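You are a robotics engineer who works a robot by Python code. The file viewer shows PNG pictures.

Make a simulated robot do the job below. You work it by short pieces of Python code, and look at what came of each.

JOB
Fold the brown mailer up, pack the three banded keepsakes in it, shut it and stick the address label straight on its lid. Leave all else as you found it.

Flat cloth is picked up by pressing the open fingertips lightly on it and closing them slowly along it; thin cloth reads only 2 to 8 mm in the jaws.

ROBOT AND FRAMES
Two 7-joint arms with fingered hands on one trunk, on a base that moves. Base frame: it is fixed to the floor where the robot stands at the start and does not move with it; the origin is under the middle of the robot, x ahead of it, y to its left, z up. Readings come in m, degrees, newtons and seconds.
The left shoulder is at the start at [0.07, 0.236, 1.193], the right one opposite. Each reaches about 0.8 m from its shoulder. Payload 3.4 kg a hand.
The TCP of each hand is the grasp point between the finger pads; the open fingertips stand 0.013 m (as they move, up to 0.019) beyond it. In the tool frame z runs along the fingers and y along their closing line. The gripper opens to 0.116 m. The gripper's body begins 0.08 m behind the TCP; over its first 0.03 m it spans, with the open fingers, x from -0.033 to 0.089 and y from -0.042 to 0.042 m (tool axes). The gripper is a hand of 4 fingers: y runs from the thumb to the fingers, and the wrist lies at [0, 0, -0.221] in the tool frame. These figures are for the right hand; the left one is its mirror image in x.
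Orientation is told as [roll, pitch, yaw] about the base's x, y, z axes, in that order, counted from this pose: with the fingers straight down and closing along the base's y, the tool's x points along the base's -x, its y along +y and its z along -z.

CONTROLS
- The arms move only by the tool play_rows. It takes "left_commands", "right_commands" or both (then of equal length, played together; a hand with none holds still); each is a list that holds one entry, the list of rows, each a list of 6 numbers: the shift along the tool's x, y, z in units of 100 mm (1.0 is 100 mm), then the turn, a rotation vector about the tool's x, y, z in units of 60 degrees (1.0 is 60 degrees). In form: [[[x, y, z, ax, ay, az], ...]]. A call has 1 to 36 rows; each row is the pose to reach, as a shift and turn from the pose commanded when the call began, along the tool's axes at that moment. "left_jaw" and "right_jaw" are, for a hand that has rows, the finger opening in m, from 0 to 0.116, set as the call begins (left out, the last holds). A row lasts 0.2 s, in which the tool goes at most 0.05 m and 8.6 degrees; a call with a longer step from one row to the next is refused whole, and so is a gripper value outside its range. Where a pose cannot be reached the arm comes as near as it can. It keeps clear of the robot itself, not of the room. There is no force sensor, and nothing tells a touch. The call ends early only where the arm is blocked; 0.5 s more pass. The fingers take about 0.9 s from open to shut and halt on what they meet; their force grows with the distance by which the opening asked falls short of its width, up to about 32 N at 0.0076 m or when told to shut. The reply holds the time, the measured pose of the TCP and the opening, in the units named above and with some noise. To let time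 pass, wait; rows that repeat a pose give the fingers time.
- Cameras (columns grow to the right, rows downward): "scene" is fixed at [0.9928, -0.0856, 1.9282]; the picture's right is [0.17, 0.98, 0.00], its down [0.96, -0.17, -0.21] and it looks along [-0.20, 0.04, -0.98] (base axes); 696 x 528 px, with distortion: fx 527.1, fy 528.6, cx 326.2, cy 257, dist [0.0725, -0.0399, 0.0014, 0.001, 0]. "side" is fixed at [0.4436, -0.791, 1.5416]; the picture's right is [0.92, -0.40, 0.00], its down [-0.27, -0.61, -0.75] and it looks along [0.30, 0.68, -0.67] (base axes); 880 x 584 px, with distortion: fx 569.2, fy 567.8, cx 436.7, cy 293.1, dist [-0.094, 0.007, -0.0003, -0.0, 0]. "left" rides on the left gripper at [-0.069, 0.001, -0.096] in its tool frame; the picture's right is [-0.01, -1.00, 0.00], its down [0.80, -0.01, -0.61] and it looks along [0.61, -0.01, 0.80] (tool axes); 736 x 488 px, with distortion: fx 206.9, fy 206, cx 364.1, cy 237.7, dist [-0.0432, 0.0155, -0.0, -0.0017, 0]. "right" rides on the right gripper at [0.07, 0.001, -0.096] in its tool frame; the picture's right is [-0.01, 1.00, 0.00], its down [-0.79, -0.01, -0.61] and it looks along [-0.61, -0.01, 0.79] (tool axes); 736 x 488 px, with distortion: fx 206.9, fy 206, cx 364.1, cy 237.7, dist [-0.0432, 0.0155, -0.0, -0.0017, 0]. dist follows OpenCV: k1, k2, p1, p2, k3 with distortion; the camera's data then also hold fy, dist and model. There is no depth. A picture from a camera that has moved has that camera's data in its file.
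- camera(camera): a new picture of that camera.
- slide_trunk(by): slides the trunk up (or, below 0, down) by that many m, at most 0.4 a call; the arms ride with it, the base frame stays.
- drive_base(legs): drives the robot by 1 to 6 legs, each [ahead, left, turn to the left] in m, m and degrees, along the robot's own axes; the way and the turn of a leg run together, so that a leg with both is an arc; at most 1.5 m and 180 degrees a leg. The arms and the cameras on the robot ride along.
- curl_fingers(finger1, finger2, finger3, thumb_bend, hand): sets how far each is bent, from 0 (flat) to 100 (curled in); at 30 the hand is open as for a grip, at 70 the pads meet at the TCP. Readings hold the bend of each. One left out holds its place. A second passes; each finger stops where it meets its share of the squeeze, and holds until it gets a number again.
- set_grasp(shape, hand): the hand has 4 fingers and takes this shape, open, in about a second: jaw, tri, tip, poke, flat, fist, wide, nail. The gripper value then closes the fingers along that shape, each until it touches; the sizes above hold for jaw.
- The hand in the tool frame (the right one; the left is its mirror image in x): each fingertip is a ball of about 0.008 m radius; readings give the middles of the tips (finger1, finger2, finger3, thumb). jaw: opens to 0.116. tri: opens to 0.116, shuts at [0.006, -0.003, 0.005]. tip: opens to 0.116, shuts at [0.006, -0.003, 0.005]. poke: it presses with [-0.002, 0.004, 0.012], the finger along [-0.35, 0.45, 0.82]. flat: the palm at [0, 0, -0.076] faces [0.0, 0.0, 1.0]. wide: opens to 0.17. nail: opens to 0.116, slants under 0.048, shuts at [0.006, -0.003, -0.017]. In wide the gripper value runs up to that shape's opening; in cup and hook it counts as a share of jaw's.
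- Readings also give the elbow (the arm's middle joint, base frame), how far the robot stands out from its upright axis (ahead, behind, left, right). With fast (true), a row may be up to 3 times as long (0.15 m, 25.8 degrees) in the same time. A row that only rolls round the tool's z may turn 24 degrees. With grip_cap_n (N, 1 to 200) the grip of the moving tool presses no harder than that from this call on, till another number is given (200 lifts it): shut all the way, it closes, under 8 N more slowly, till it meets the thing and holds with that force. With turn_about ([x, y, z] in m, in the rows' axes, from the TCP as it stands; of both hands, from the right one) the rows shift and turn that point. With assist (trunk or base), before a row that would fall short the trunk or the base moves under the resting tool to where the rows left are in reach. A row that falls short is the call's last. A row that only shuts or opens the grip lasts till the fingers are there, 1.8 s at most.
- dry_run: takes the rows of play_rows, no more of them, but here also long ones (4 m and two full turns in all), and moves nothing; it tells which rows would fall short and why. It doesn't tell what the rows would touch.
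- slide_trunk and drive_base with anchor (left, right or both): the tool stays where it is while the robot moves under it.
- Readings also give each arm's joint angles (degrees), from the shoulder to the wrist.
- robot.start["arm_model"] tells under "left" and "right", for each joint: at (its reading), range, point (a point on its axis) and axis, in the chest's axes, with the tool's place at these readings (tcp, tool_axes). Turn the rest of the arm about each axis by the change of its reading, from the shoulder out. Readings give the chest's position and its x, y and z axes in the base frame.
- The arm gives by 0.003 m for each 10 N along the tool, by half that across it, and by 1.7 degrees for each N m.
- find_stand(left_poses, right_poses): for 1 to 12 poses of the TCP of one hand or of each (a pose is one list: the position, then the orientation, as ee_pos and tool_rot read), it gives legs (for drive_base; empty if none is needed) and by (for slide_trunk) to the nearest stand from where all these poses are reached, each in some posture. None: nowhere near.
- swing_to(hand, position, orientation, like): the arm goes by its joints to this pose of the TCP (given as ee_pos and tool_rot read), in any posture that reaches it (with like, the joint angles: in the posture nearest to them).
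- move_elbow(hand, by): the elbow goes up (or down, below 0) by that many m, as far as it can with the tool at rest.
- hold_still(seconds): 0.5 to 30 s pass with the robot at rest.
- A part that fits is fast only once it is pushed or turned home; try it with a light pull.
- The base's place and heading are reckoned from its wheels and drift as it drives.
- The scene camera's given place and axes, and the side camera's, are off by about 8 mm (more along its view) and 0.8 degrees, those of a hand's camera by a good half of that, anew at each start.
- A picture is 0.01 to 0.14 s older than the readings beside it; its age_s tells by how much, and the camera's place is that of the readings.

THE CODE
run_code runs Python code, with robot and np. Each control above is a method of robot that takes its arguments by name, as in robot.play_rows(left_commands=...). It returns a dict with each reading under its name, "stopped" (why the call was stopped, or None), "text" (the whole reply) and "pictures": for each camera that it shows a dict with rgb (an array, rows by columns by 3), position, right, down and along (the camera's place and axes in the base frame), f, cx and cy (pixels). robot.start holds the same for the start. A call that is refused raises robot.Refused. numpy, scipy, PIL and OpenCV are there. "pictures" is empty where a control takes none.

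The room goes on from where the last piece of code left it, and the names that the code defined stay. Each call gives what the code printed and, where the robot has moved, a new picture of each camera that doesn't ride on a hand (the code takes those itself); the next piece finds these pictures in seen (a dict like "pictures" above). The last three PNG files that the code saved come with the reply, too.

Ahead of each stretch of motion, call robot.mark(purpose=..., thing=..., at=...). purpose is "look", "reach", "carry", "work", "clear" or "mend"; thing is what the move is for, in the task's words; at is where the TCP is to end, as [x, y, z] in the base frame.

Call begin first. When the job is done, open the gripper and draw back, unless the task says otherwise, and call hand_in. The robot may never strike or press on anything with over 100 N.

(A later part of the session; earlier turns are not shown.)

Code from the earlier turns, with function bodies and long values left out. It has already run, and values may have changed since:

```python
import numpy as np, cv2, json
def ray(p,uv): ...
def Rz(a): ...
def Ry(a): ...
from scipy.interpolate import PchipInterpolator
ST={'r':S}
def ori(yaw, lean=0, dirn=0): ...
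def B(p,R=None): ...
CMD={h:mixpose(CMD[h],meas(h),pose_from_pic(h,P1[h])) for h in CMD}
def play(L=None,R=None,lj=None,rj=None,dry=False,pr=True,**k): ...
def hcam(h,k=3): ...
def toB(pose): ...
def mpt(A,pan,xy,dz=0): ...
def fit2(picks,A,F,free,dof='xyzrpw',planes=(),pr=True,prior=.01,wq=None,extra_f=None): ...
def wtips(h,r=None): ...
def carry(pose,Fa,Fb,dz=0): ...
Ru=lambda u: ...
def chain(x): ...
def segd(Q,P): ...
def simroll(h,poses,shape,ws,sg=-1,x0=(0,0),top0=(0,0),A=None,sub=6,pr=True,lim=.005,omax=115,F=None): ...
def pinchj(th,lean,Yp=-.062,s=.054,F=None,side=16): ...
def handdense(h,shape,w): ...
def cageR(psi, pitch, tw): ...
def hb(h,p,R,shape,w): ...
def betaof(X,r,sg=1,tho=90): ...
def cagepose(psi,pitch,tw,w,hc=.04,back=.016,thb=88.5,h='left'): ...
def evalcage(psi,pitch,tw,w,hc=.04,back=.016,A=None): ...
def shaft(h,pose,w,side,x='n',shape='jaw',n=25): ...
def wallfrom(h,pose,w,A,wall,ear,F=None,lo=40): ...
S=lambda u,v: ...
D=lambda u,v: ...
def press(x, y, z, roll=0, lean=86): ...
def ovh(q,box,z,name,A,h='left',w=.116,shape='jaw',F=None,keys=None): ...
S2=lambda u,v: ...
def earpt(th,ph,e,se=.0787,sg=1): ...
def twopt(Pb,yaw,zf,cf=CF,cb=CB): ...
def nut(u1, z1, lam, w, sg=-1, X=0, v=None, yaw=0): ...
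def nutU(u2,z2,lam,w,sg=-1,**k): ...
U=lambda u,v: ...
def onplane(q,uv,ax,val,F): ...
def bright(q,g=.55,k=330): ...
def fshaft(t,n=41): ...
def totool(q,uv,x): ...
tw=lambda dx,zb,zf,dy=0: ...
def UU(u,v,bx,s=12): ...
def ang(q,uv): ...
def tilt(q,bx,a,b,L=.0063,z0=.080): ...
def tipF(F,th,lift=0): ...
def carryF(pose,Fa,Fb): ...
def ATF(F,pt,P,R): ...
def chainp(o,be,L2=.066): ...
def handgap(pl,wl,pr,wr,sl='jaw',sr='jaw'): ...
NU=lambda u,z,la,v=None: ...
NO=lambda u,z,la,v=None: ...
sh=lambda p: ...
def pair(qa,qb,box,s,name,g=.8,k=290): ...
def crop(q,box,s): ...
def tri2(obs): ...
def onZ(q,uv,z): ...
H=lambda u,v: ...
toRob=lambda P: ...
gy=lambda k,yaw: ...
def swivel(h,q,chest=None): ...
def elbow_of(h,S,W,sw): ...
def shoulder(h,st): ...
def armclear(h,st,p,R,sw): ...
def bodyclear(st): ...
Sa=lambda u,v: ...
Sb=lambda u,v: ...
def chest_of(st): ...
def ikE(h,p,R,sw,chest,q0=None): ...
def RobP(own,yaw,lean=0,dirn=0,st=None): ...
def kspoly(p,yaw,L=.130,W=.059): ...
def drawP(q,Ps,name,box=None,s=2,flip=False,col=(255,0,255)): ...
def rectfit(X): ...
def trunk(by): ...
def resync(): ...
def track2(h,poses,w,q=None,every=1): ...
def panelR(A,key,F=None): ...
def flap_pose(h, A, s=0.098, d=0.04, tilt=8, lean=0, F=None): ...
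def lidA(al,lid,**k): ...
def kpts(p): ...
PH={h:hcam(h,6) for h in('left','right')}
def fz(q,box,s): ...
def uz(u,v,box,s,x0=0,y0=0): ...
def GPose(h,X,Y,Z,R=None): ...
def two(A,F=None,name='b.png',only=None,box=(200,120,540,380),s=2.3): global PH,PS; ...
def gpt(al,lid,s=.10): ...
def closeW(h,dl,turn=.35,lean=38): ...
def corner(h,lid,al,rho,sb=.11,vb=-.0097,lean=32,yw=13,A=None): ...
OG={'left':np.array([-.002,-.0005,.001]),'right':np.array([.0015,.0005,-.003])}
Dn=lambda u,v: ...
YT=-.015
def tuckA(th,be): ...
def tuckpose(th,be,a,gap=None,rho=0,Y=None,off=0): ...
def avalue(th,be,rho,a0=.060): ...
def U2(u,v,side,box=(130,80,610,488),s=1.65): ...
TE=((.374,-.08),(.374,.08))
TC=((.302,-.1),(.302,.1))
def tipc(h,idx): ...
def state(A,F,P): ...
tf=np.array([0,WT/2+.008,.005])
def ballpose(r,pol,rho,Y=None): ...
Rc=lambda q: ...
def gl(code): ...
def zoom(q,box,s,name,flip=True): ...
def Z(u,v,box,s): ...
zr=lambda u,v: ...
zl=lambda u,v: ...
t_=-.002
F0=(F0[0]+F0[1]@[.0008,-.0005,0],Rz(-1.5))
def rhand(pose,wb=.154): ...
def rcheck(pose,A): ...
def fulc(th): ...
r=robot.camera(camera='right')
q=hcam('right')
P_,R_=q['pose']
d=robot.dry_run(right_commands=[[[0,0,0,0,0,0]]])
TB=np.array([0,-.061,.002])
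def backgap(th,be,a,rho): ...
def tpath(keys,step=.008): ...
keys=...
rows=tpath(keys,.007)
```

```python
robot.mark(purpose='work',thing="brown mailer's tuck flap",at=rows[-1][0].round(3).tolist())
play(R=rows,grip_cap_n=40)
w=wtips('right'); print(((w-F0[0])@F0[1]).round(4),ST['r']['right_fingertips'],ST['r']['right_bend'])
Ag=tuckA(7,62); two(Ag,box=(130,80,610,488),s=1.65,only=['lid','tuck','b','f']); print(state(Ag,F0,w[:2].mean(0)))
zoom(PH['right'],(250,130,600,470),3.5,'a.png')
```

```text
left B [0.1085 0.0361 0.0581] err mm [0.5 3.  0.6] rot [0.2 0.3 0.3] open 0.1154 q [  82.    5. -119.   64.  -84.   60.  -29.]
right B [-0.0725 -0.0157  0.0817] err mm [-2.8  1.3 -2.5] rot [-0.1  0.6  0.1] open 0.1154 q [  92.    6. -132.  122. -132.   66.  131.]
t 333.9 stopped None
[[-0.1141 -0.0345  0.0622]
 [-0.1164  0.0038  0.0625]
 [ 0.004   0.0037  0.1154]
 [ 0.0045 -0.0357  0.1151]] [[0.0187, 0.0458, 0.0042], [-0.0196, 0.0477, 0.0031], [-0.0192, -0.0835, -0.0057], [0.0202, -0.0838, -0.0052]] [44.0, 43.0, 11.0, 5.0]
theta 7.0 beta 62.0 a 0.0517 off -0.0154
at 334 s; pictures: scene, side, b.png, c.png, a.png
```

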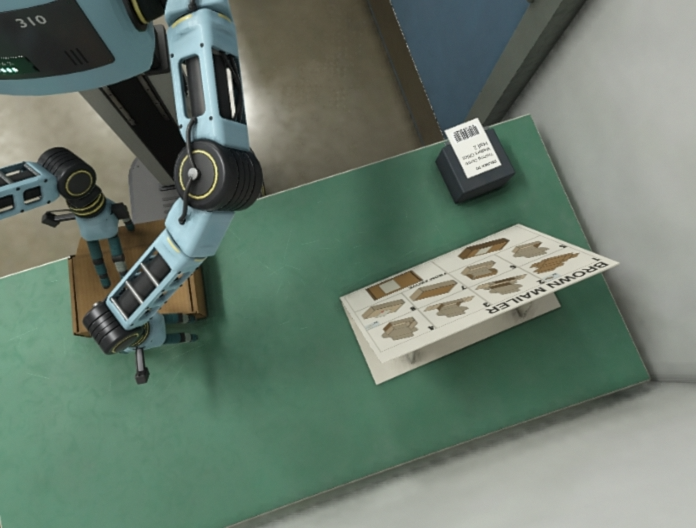

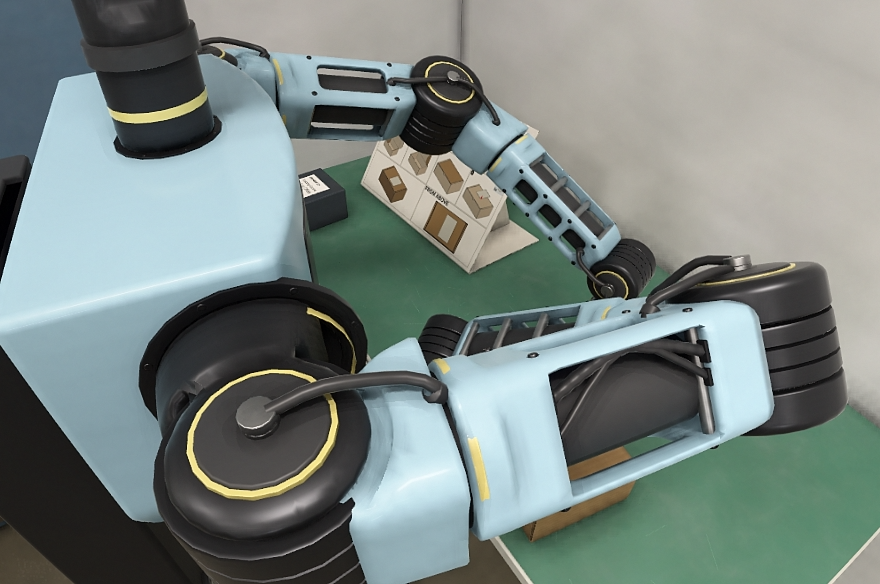

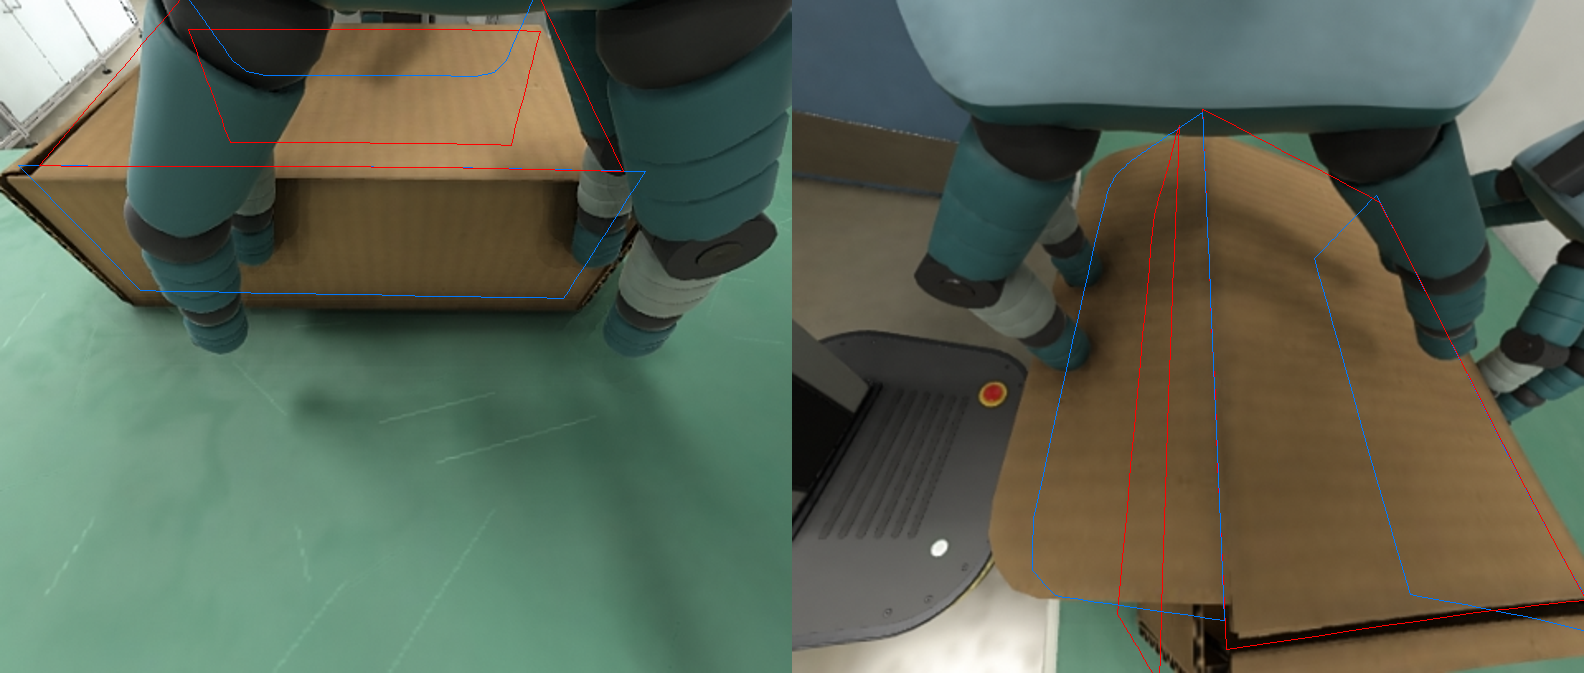

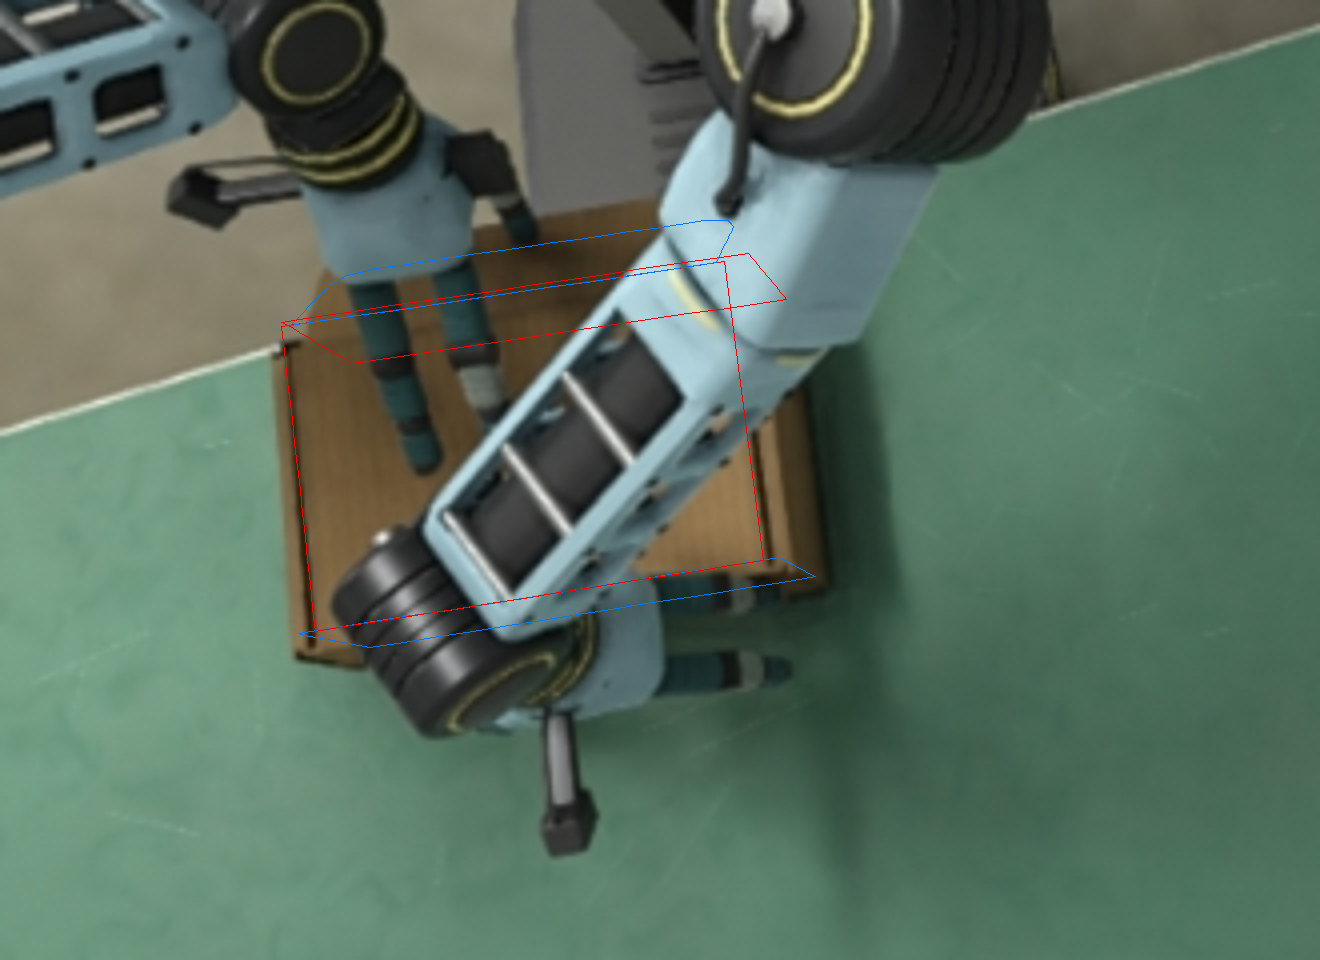

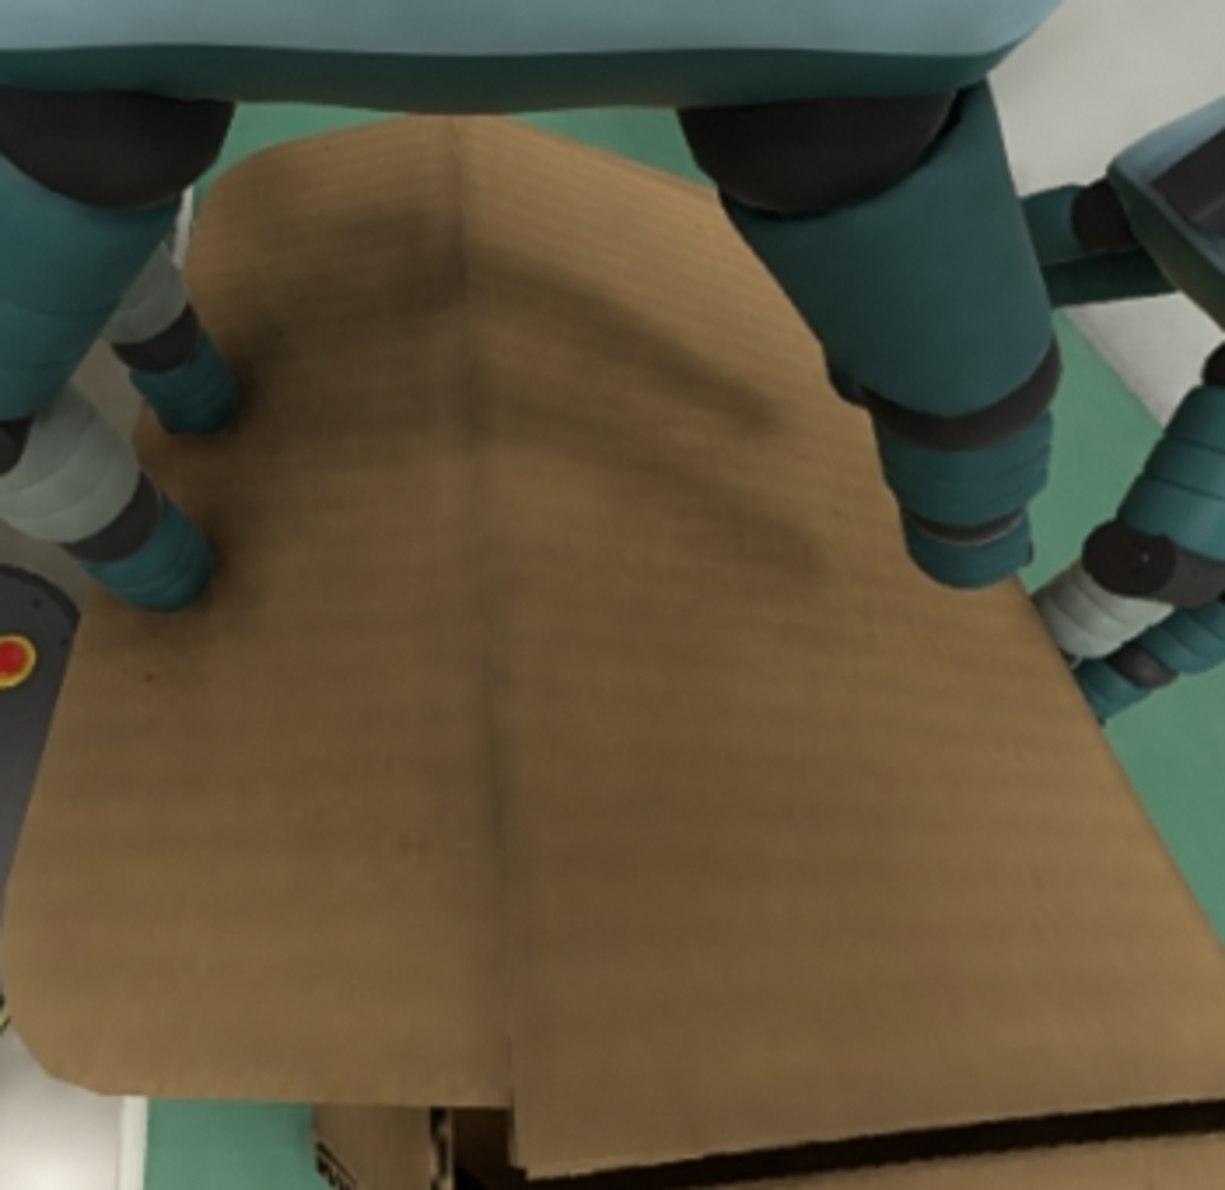

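```python
qr,ql=PH['right'],PH['left']; zr=lambda u,v:Z(u,v,(250,130),3.5)
picks=[(qr,zr(525,1177),'lid',(.302,-.107),t_),(qr,zr(1200,1103),'lid',((.1535,-.107),(.302,-.107)),t_),(qr,zr(690,181),'lid',((.1535,.107),(.302,.107)),t_),(qr,zr(560,134),'lid',((.1535,.107),(.302,.107)),t_),
 (qr,zr(65,665),'tuck',TE,t_),(qr,zr(20,830),'tuck',TE,t_),(qr,zr(137,425),'tuck',TE,t_),(qr,zr(470,300),'tuck',TC,t_),
 (qr,zr(300,1103),'tuck',((.302,-.103),(.356,-.103)),t_),(qr,zr(330,131),'tuck',((.302,.103),(.356,.103)),t_),
 (ql,U2(36,174,'left'),'lid',(.1535,-.107),t_),(ql,U2(130,76,'left'),'lid',((.1535,-.107),(.302,-.107)),t_),(ql,U2(134,305,'left'),'b',(.0757,-.115),t_),(ql,U2(578,310,'left'),'b',(.0757,.115),t_),(ql,U2(540,25,'left'),'lid',(.302,.107),t_),(ql,U2(340,23,'left'),'lid',TC,t_)]
F1,A1=fit2(picks,tuckA(4,40),F0,['b','lid','tuck'],dof='xyw'); print((F1[0]-F0[0])@F0[1])
print(state(A1,F1,wtips('right')[:2].mean(0)))
F2,A2=fit2(picks,tuckA(4,40),F0,['b','lid','tuck'],dof='xyzpw'); print(state(A2,F2,wtips('right')[:2].mean(0)))
print(((wtips('left')-F1[0])@F1[1]).round(4)); print(ST['r']['left_fingertips'])
two(A1,F1,box=(130,80,610,488),s=1.65,only=['lid','tuck','b','f','oR'])
```

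```text
pose [ 0.7618 -0.4426  0.8225] [ 0.    0.   -1.05] {'b': 90.4, 'lid': 87.2, 'tuck': 35.4} res [3.8 1.1 1.7 0.6 0.4 0.2 0.5 1.7 0.3 0.3 8.2 0.7 0.4 4.4 2.4 1. ] []
[0.007 0.001 0.   ]
theta 2.3 beta 35.4 a 0.0528 off -0.0088
pose [ 0.853  -0.4446  0.898 ] [177.45  78.78 176.41] {'b': 191.7, 'lid': 87.9, 'tuck': 33.8} res [ 3.6  0.7  0.8  0.1  0.4  0.2  0.5  1.   0.4  0.6 10.2  0.3  0.8  2.7  2.6  0.3] []
theta -99.5 beta 33.8 a 0.0532 off -0.0088
[[ 0.121   0.1004  0.0533]
 [ 0.0829  0.1018  0.053 ]
 [ 0.0827 -0.0327  0.0529]
 [ 0.121  -0.0314  0.0534]]
[[-0.0194, 0.0661, 0.0049], [0.0187, 0.0676, 0.0054], [0.0192, -0.0669, 0.0051], [-0.0191, -0.0657, 0.0044]]
at 334 s; pictures: b.png, a.png, c.png
```

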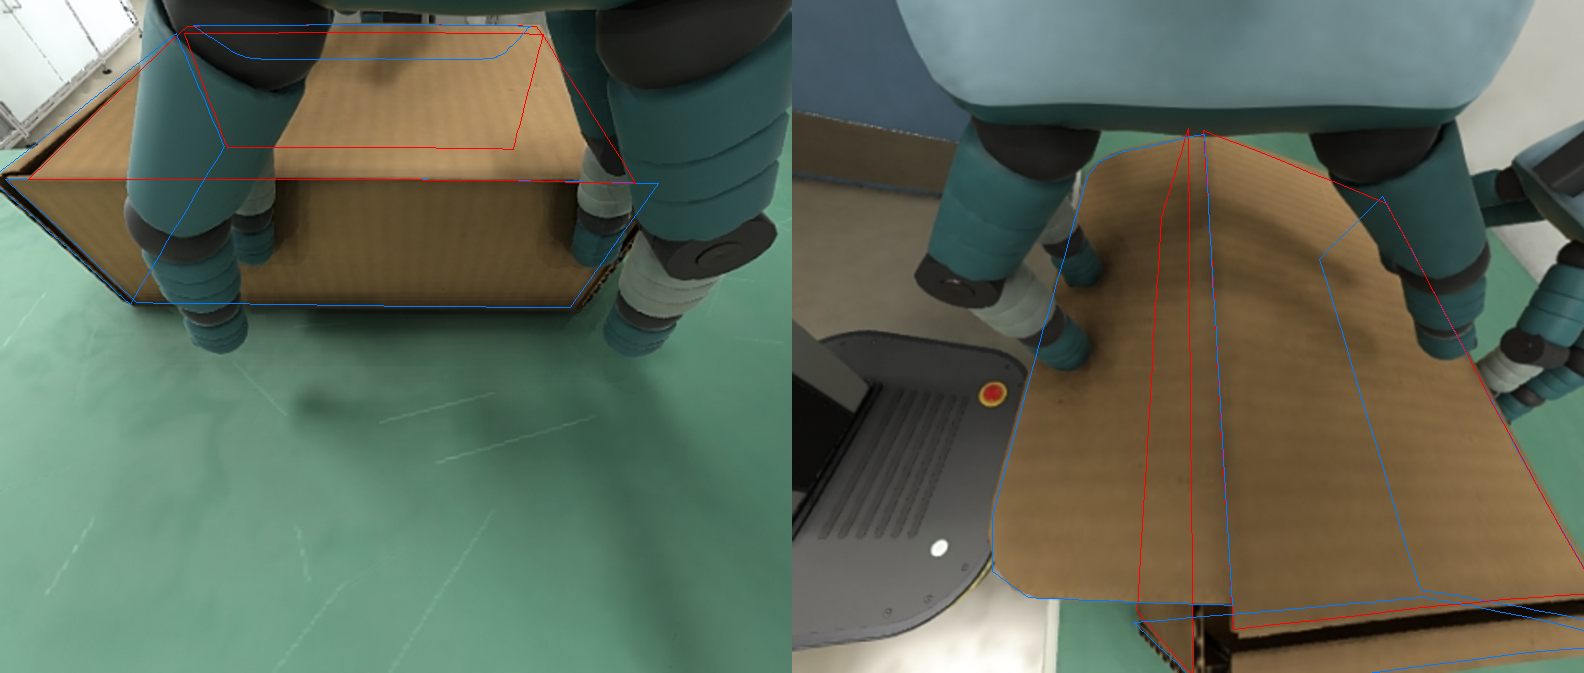

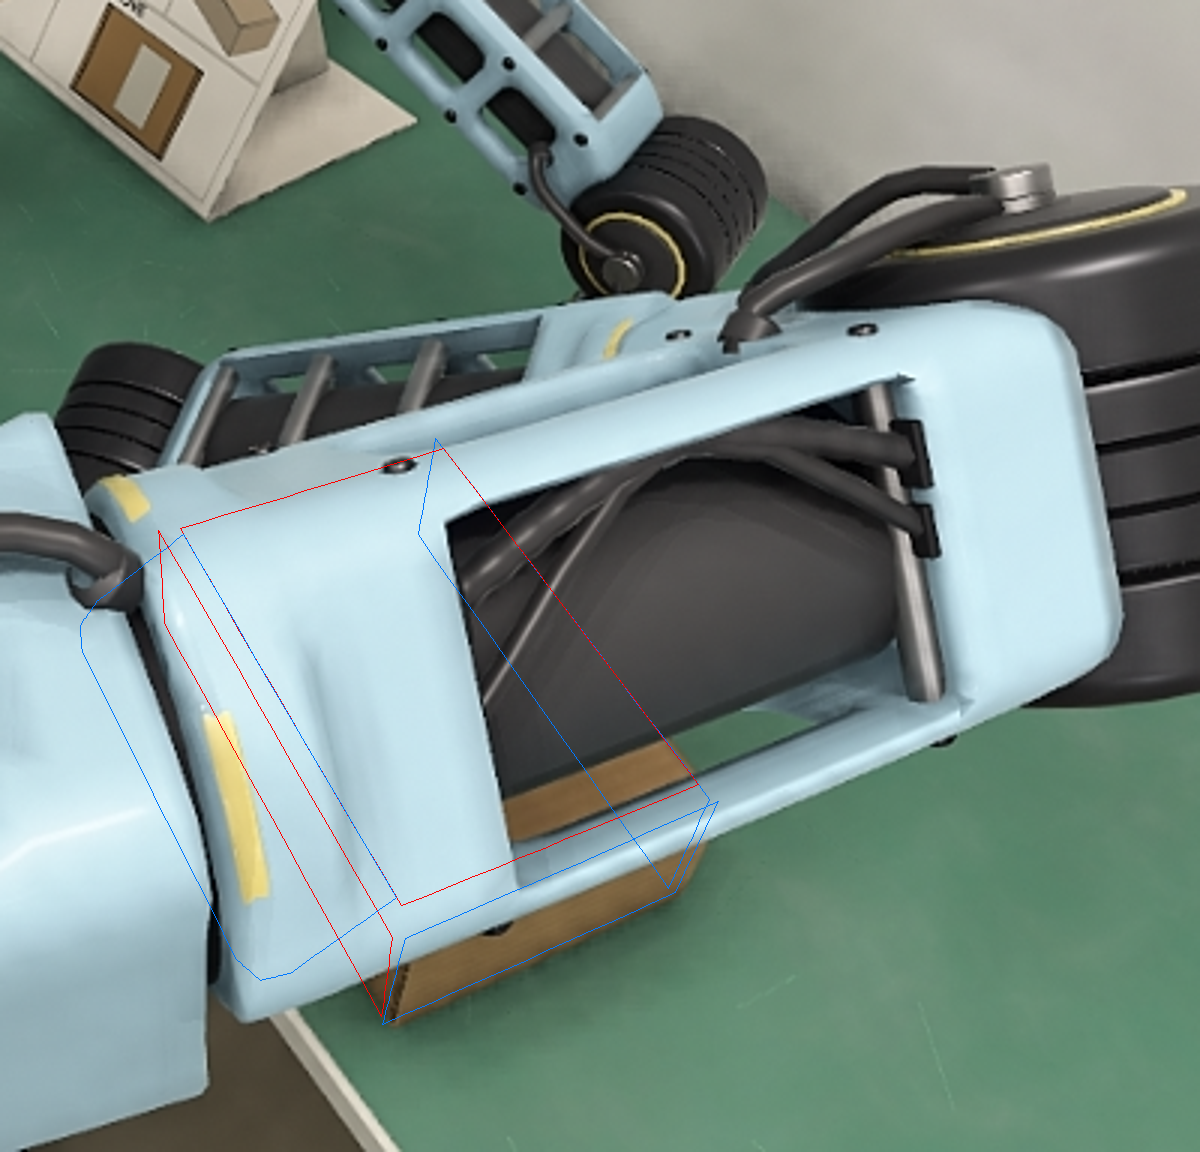

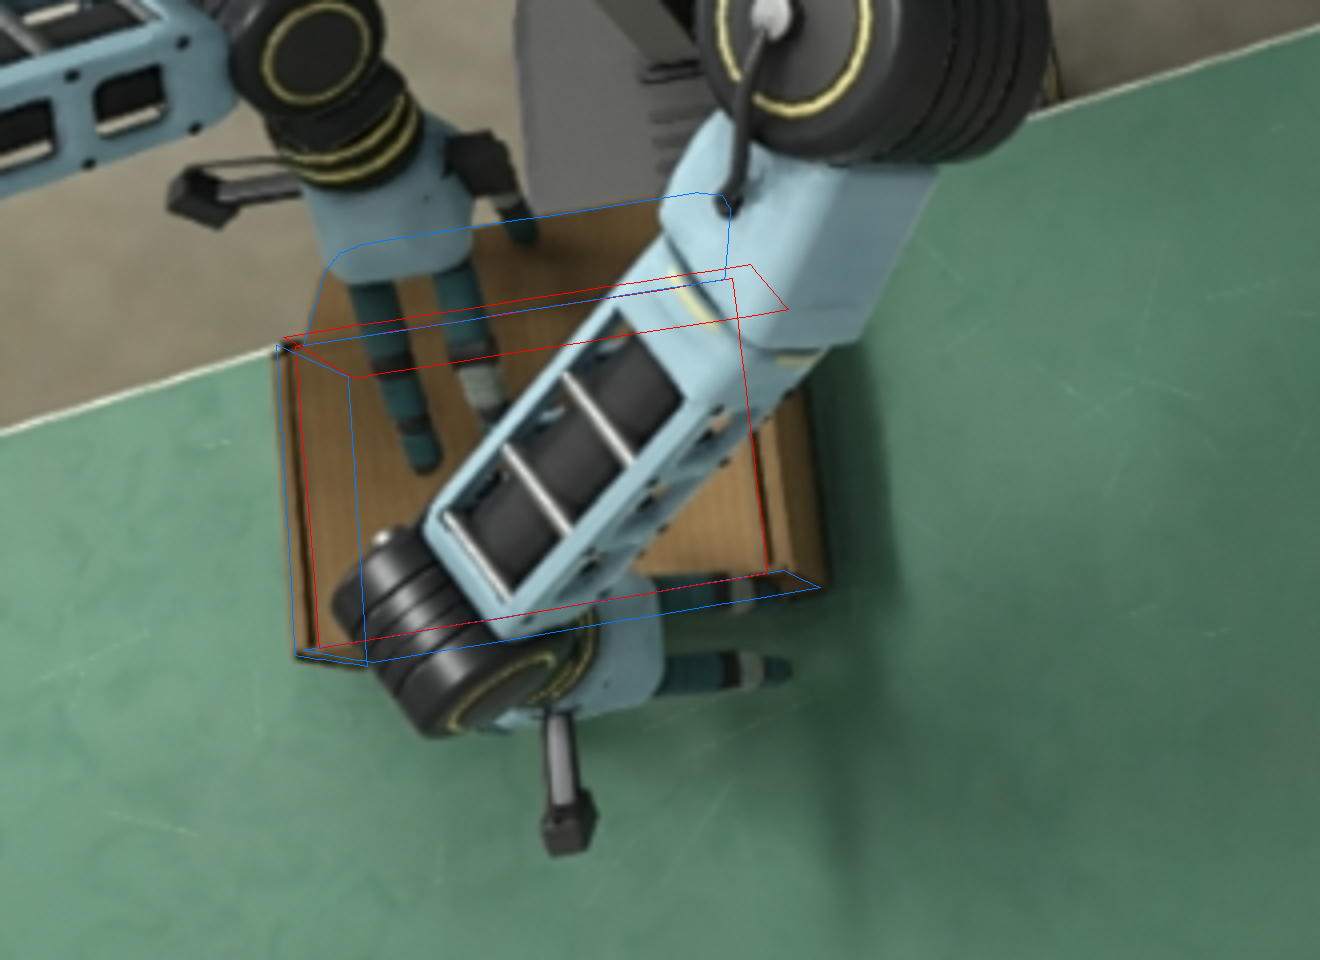

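```python
F0=(F1[0],Rz(-1.1)); Acur={**A1}; TB=np.array([0,-.0835,-.0055])
bm=(wtips('right')[:2].mean(0)-F0[0])@F0[1]; pc_,R_=toB(CMD['right']); print('ball',bm.round(4),'cmd',(pc_+R_@tf).round(4))
OG['right']=np.array([-.0075,.002,-.0018])
keys=[(2.8,35.4,.0528,20.5),(5,fulc(5),.050,20.5),(7.3,fulc(7),.048,20.5),(10.5,fulc(10),.0465,20),(15,79,.0455,19)]
rows=tpath(keys,.005); print([toB(x)[0].round(4).tolist() for x in rows[:2]],pc_.round(4))
robot.mark(purpose='work',thing="brown mailer's tuck flap",at=rows[-1][0].round(3).tolist())
play(R=rows)
w=wtips('right'); print(((w-F0[0])@F0[1]).round(4),ST['r']['right_fingertips'],ST['r']['right_bend'])
Ag=tuckA(15,79); two(Ag,box=(130,80,610,488),s=1.65,only=['lid','tuck','b','f']); print(state(Ag,F0,w[:2].mean(0)))
zoom(PH['right'],(230,130,630,488),3.2,'a.png')
```

```text
ball [-0.1223 -0.0155  0.0624] cmd [-0.1153 -0.0172  0.0645]
th 3.8 be 43.4 a 0.0514 rho 20.5 [-0.119, -0.015, 0.062] backgap 23.5 wx 0.245 wz 1.113
th 5.0 be 51.1 a 0.0500 rho 20.5 [-0.115, -0.015, 0.061] backgap 21.2 wx 0.249 wz 1.112
th 6.4 be 58.6 a 0.0486 rho 20.5 [-0.11, -0.015, 0.062] backgap 20.3 wx 0.254 wz 1.113
th 8.1 be 65.2 a 0.0475 rho 20.4 [-0.106, -0.015, 0.064] backgap 20.7 wx 0.258 wz 1.115
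th 9.9 be 70.8 a 0.0467 rho 20.1 [-0.103, -0.015, 0.067] backgap 21.5 wx 0.263 wz 1.119
th 11.6 be 74.5 a 0.0462 rho 19.8 [-0.1, -0.015, 0.071] backgap 23.0 wx 0.267 wz 1.123
th 13.3 be 77.4 a 0.0457 rho 19.4 [-0.098, -0.015, 0.075] backgap 24.8 wx 0.270 wz 1.127
th 15.0 be 79.0 a 0.0455 rho 19.0 [-0.097, -0.015, 0.08] backgap 26.7 wx 0.273 wz 1.132
[[-0.073, -0.017, 0.084], [-0.0687, -0.017, 0.083]] [-0.0768 -0.0175  0.0842]
left B [0.1025 0.0339 0.0567] err mm [ 1.3  2.6 -0.8] rot [0.4 0.5 0.3] open 0.1149 q [  82.    5. -119.   65.  -84.   60.  -29.]
right B [-0.0516 -0.0154  0.0992] err mm [-0.9  1.6 -1. ] rot [-0.3  0.8  0.3] open 0.1161 q [  97.    9. -130.  120. -124.   62.  123.]
t 336.0 stopped None
[[-0.0948 -0.0348  0.0806]
 [-0.0965  0.0032  0.0794]
 [ 0.0258  0.0043  0.1306]
 [ 0.0265 -0.0351  0.1304]] [[0.019, 0.047, 0.0042], [-0.019, 0.0487, 0.0047], [-0.0192, -0.0835, -0.0057], [0.0202, -0.0838, -0.0052]] [43.0, 42.0, 11.0, 5.0]
theta 15.0 beta 79.0 a 0.0445 off -0.0087
at 336 s; pictures: scene, side, b.png, c.png, a.png
```

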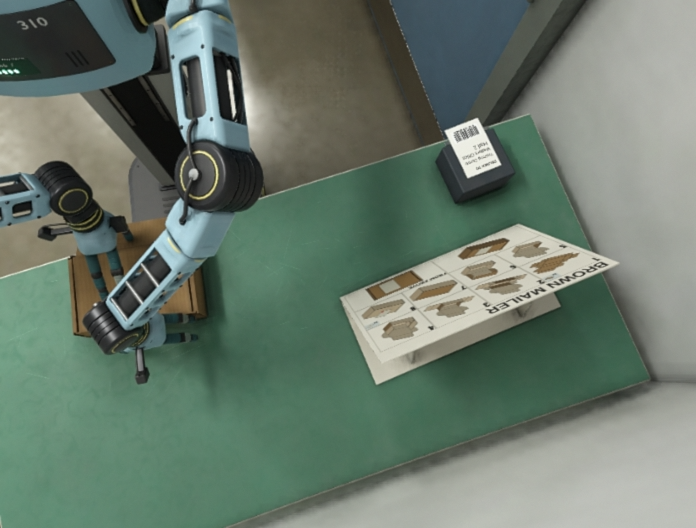

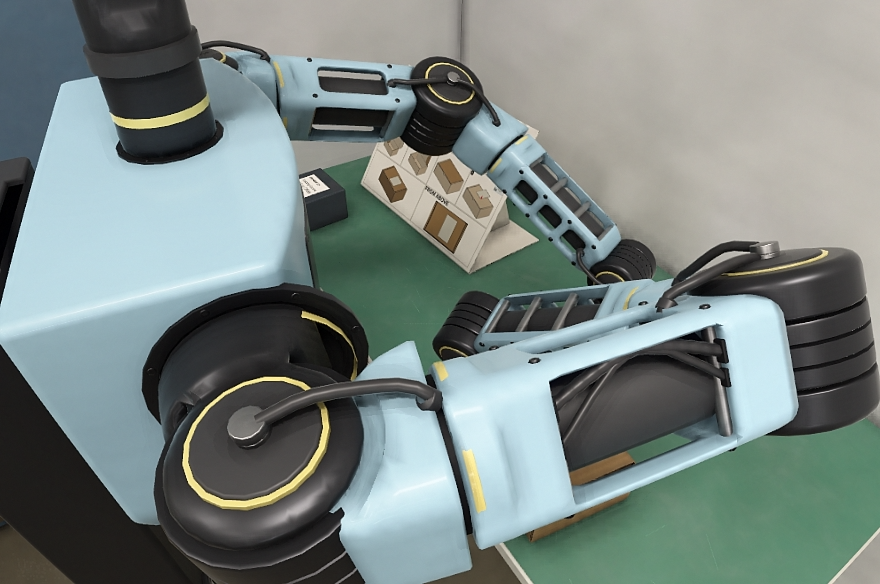

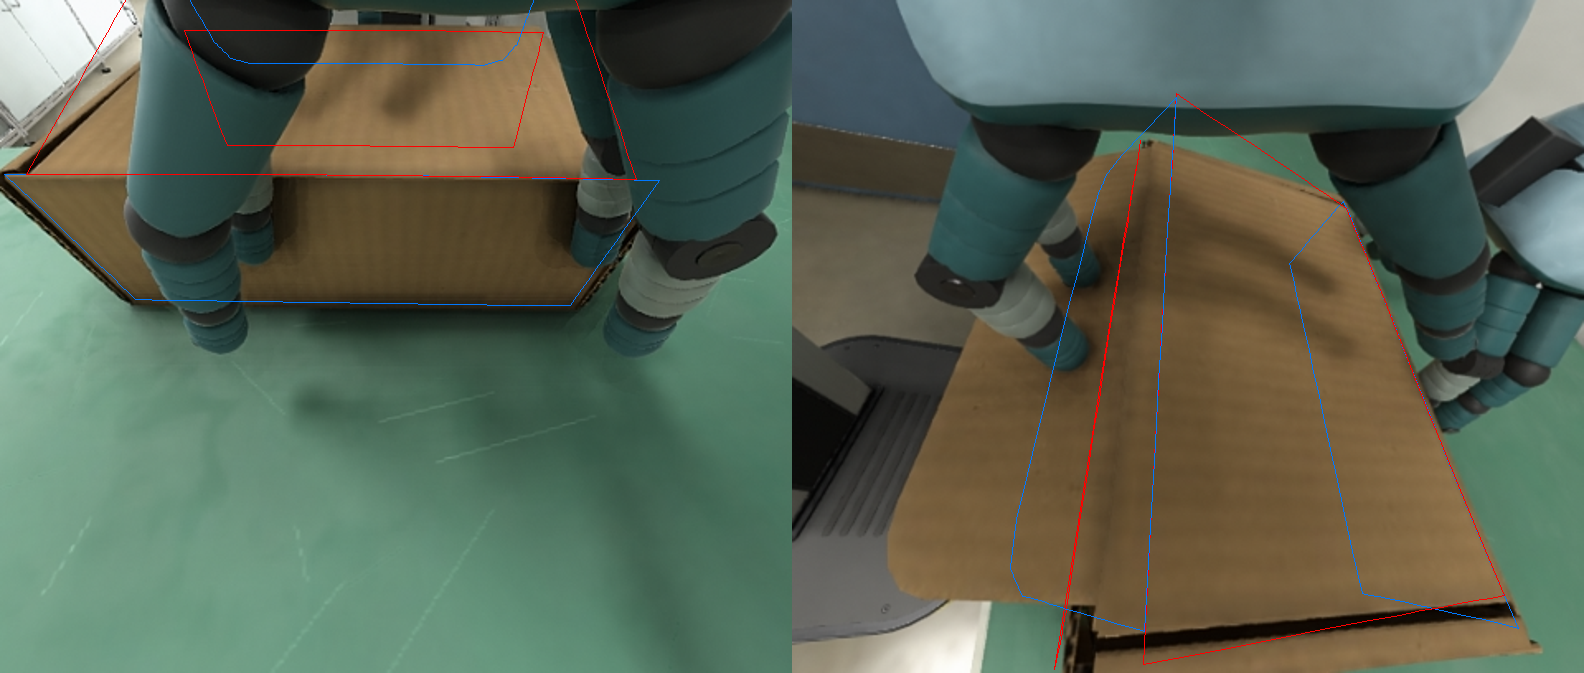

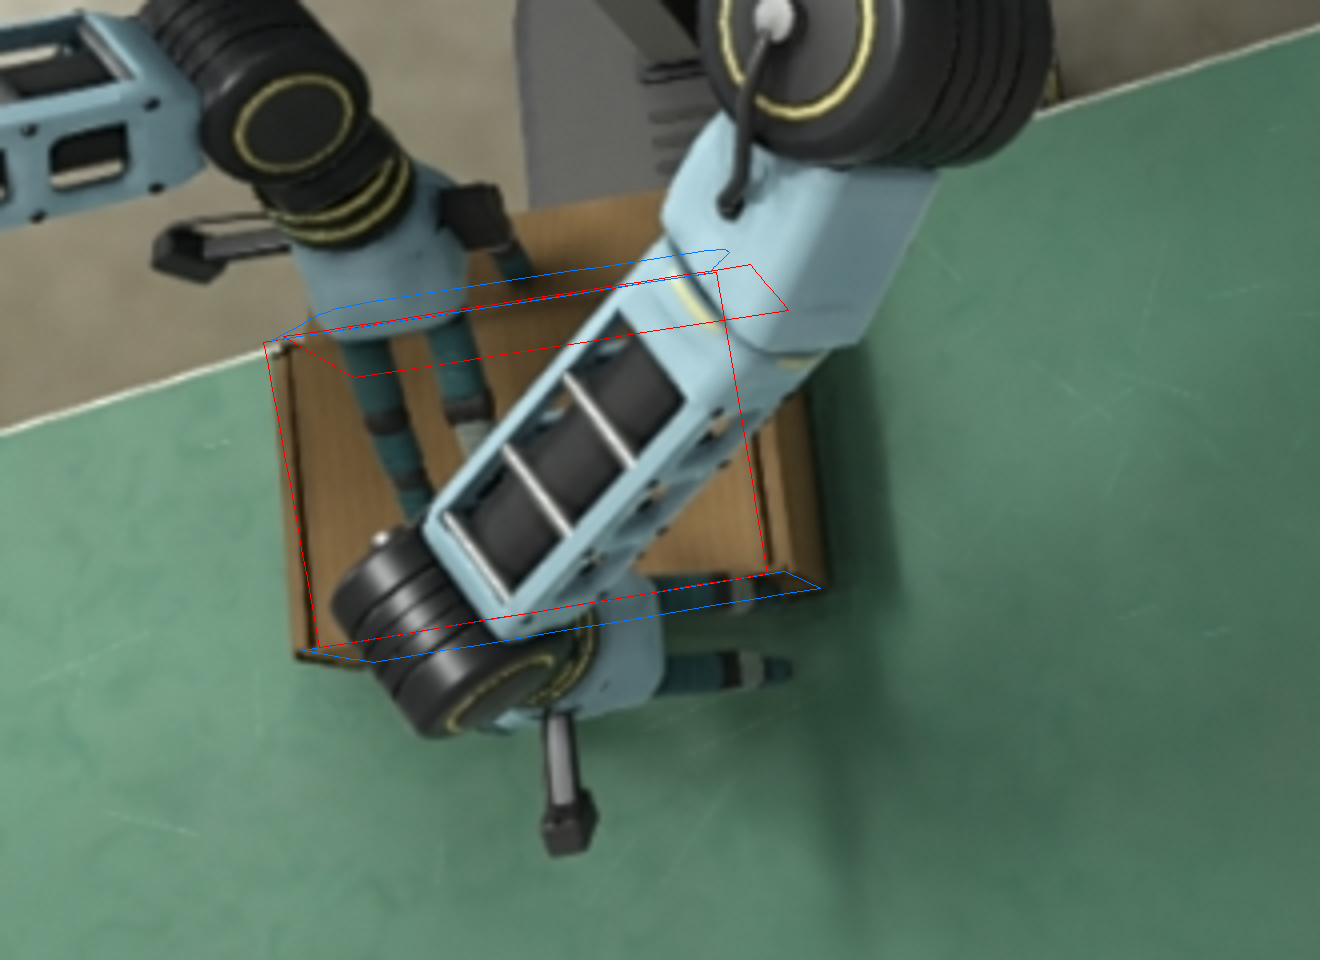

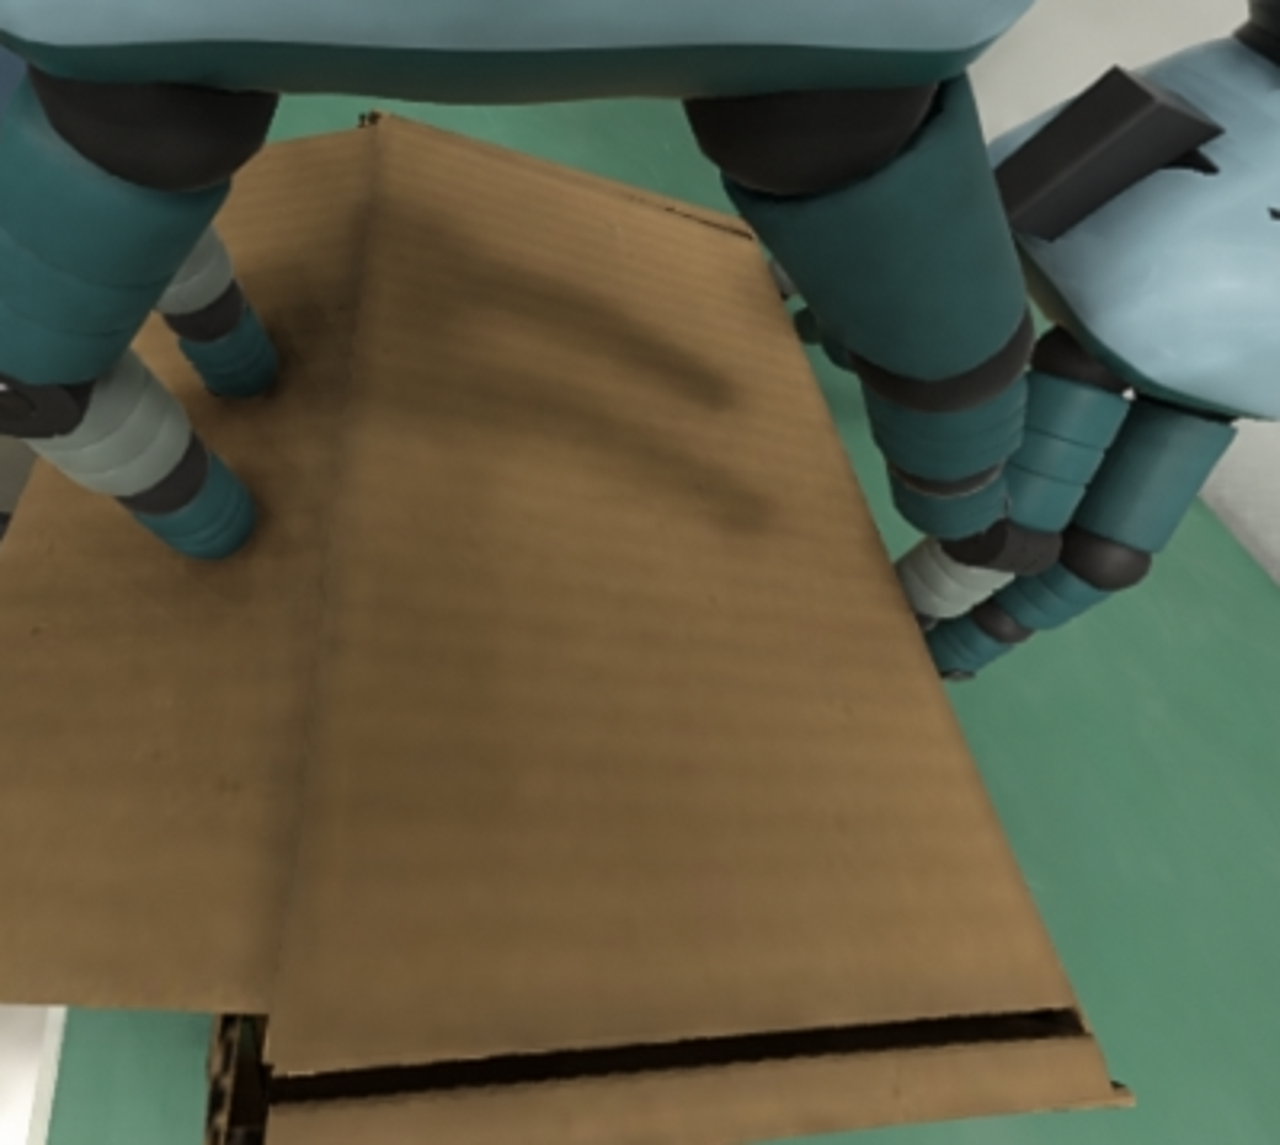

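```python
qr,ql=PH['right'],PH['left']; zr=lambda u,v:Z(u,v,(230,130),3.2)
picks=[(qr,zr(272,1077),'lid',(.302,-.107),t_),(qr,zr(1075,1008),'lid',(.1535,-.107),t_),(qr,zr(752,240),'lid',(.1535,.107),t_),
 (qr,U2(950,370,'right'),'tuck',TE,t_),(qr,U2(905,485,'right'),'tuck',TE,t_),(qr,zr(15,520),'tuck',TE,t_),(qr,zr(372,200),'tuck',TC,t_),
 (qr,zr(60,1004),'tuck',((.302,-.103),(.356,-.103)),t_),(qr,zr(290,141),'tuck',((.302,.103),(.356,.103)),t_),
 (qr,zr(228,1050),'f',((-.1535,-.115),(-.1535,.115)),0),(qr,zr(368,121),'f',((-.1535,-.115),(-.1535,.115)),0),
 (ql,U2(134,305,'left'),'b',(.0757,-.115),t_),(ql,U2(578,310,'left'),'b',(.0757,.115),t_),(ql,U2(340,26,'left'),'lid',TC,t_)]
F1,A1=fit2(picks,{**tuckA(2,30),'f':90},F0,['b','lid','tuck','f'],dof='xyw'); print((F1[0]-F0[0])@F0[1]); print(state(A1,F1,wtips('right')[:2].mean(0)))
print('front top',mpt(A1,'f',(-.1535,0)).round(4),'crease',mpt(A1,'lid',(.302,0)).round(4))
WC=np.array([-.0785,.078]); print([(th,round(fulc(th),1)) for th in(1.5,2,3,4,6,8,12,16,20,24,28)])
```

```text
pose [ 0.7629 -0.4439  0.8225] [ 0.    0.   -0.94] {'b': 91.0, 'lid': 87.6, 'tuck': 29.8, 'f': 87.6} res [2.9 1.4 2.4 1.5 0.  1.  1.5 1.6 0.1 0.5 1.3 2.3 5.2 1.1] []
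[ 0.0011 -0.0013  0.    ]
theta 1.4 beta 29.8 a 0.0206 off -0.0097
front top [-0.0789  0.      0.0777] crease [-0.0741  0.      0.0813]
[(1.5, np.float64(22.5)), (2, np.float64(33.7)), (3, np.float64(49.1)), (4, np.float64(58.8)), (6, np.float64(70.1)), (8, np.float64(76.6)), (12, np.float64(84.3)), (16, np.float64(89.2)), (20, np.float64(93.0)), (24, np.float64(96.2)), (28, np.float64(99.0))]
at 336 s; pictures: none, as the robot has not moved
```

```python
F0=(F0[0]+F0[1]@[.0005,-.0005,0],Rz(-1.05)); Acur={**A1,'b':90.8}; WC=np.array([-.080,.078])
def tpath(keys,step=.008,pr=True):
    K=np.array(keys,float); C=np.array([mpt(tuckA(k[0],k[1]),'tuck',(.302+k[2],0),-.01)+[.0065*k[4],0,0] for k in K]); s=np.r_[0,np.cumsum(np.linalg.norm(np.diff(C,axis=0),axis=1))]
    n=int(np.ceil(s[-1]/step)); f=PchipInterpolator(s,K,axis=0); out=[]
    for x in np.linspace(0,s[-1],n+1)[1:]:
        th,be,a,rho,lam=f(x); OG['right']=np.array([-.0065*lam,.002,-.001-.001*lam]); P,inf=tuckpose(th,be,a,rho=rho); out.append(P); w=P[0]+P[1]@[0,0,-.221]
        if pr: print('th %.1f be %.1f a %.4f rho %.1f'%(th,be,a,rho),inf[2],'cmd',(toB(P)[0]+toB(P)[1]@tf).round(4)[[0,2]],'backgap %.1f wx %.3f wz %.3f'%(backgap(th,be,a,rho)*1000,w[0]-.366,w[2]))
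    return out
keys=[(1.4,30,.0206,19,1),(3.5,28,.028,19,0),(4,28,.045,19.5,0),(2.8,31,.056,20,.1),(2.8,fulc(2.8),.056,20.5,.55),(4,fulc(4),.054,21.5,.85),(6,fulc(6),.052,22,1),(9,fulc(9),.050,21.5,1.1)]
rows=tpath(keys,.0065); pl,Rl=toB(CMD['left']); print(pl.round(4),len(rows))
Lr=[B(pl+d_,Rl) for d_ in([0,0,0],[.002,0,0],[.003,0,.004],[.003,0,.011],[.002,0,.016],[0,0,.017],[-.001,0,.017])]
play(L=Lr,R=rows,dry=True)
```

```text
th 2.6 be 28.8 a 0.0232 rho 19.0 [-0.099, -0.015, 0.083] cmd [-0.0965  0.0846] backgap 43.9 wx 0.267 wz 1.135
th 3.4 be 28.0 a 0.0269 rho 19.0 [-0.102, -0.015, 0.084] cmd [-0.1022  0.0855] backgap 44.1 wx 0.261 wz 1.136
th 3.7 be 28.0 a 0.0321 rho 19.1 [-0.107, -0.015, 0.083] cmd [-0.1069  0.0843] backgap 42.4 wx 0.256 wz 1.134
th 3.9 be 28.0 a 0.0389 rho 19.3 [-0.113, -0.015, 0.081] cmd [-0.1132  0.0822] backgap 40.0 wx 0.249 wz 1.132
th 4.0 be 28.0 a 0.0452 rho 19.5 [-0.119, -0.015, 0.079] cmd [-0.1189  0.0799] backgap 37.7 wx 0.242 wz 1.130
th 3.5 be 28.7 a 0.0513 rho 19.7 [-0.124, -0.015, 0.074] cmd [-0.1241  0.0751] backgap 33.7 wx 0.236 wz 1.125
th 2.9 be 30.3 a 0.0556 rho 19.9 [-0.128, -0.015, 0.068] cmd [-0.1272  0.0695] backgap 29.2 wx 0.232 wz 1.119
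th 2.8 be 33.6 a 0.0560 rho 20.2 [-0.127, -0.015, 0.065] cmd [-0.1254  0.0662] backgap 26.3 wx 0.233 wz 1.116
th 2.8 be 39.7 a 0.0560 rho 20.5 [-0.124, -0.015, 0.059] cmd [-0.121   0.0609] backgap 21.5 wx 0.236 wz 1.110
th 3.2 be 46.4 a 0.0552 rho 21.0 [-0.121, -0.015, 0.056] cmd [-0.1161  0.0573] backgap 18.4 wx 0.239 wz 1.106
th 4.1 be 53.9 a 0.0539 rho 21.5 [-0.116, -0.015, 0.054] cmd [-0.1103  0.0556] backgap 16.6 wx 0.243 wz 1.104
th 5.3 be 62.1 a 0.0526 rho 21.9 [-0.11, -0.015, 0.053] cmd [-0.1041  0.0551] backgap 15.5 wx 0.247 wz 1.103
th 6.9 be 69.4 a 0.0513 rho 21.9 [-0.105, -0.015, 0.055] cmd [-0.0986  0.0569] backgap 15.8 wx 0.253 wz 1.105
th 9.0 be 75.7 a 0.0500 rho 21.5 [-0.101, -0.015, 0.059] cmd [-0.0939  0.0612] backgap 17.3 wx 0.259 wz 1.110
[0.1007 0.0317 0.0575] 14
14 rows: every row is in reach
left fingertips at the last pose, as now bent (base frame): [[0.881, -0.347, 0.892], [0.843, -0.346, 0.892], [0.84, -0.478, 0.892], [0.878, -0.479, 0.891]]
right fingertips at the last pose, as now bent (base frame): [[0.664, -0.476, 0.881], [0.663, -0.438, 0.88], [0.783, -0.44, 0.937], [0.782, -0.478, 0.937]]
at 336 s; pictures: scene, side
```

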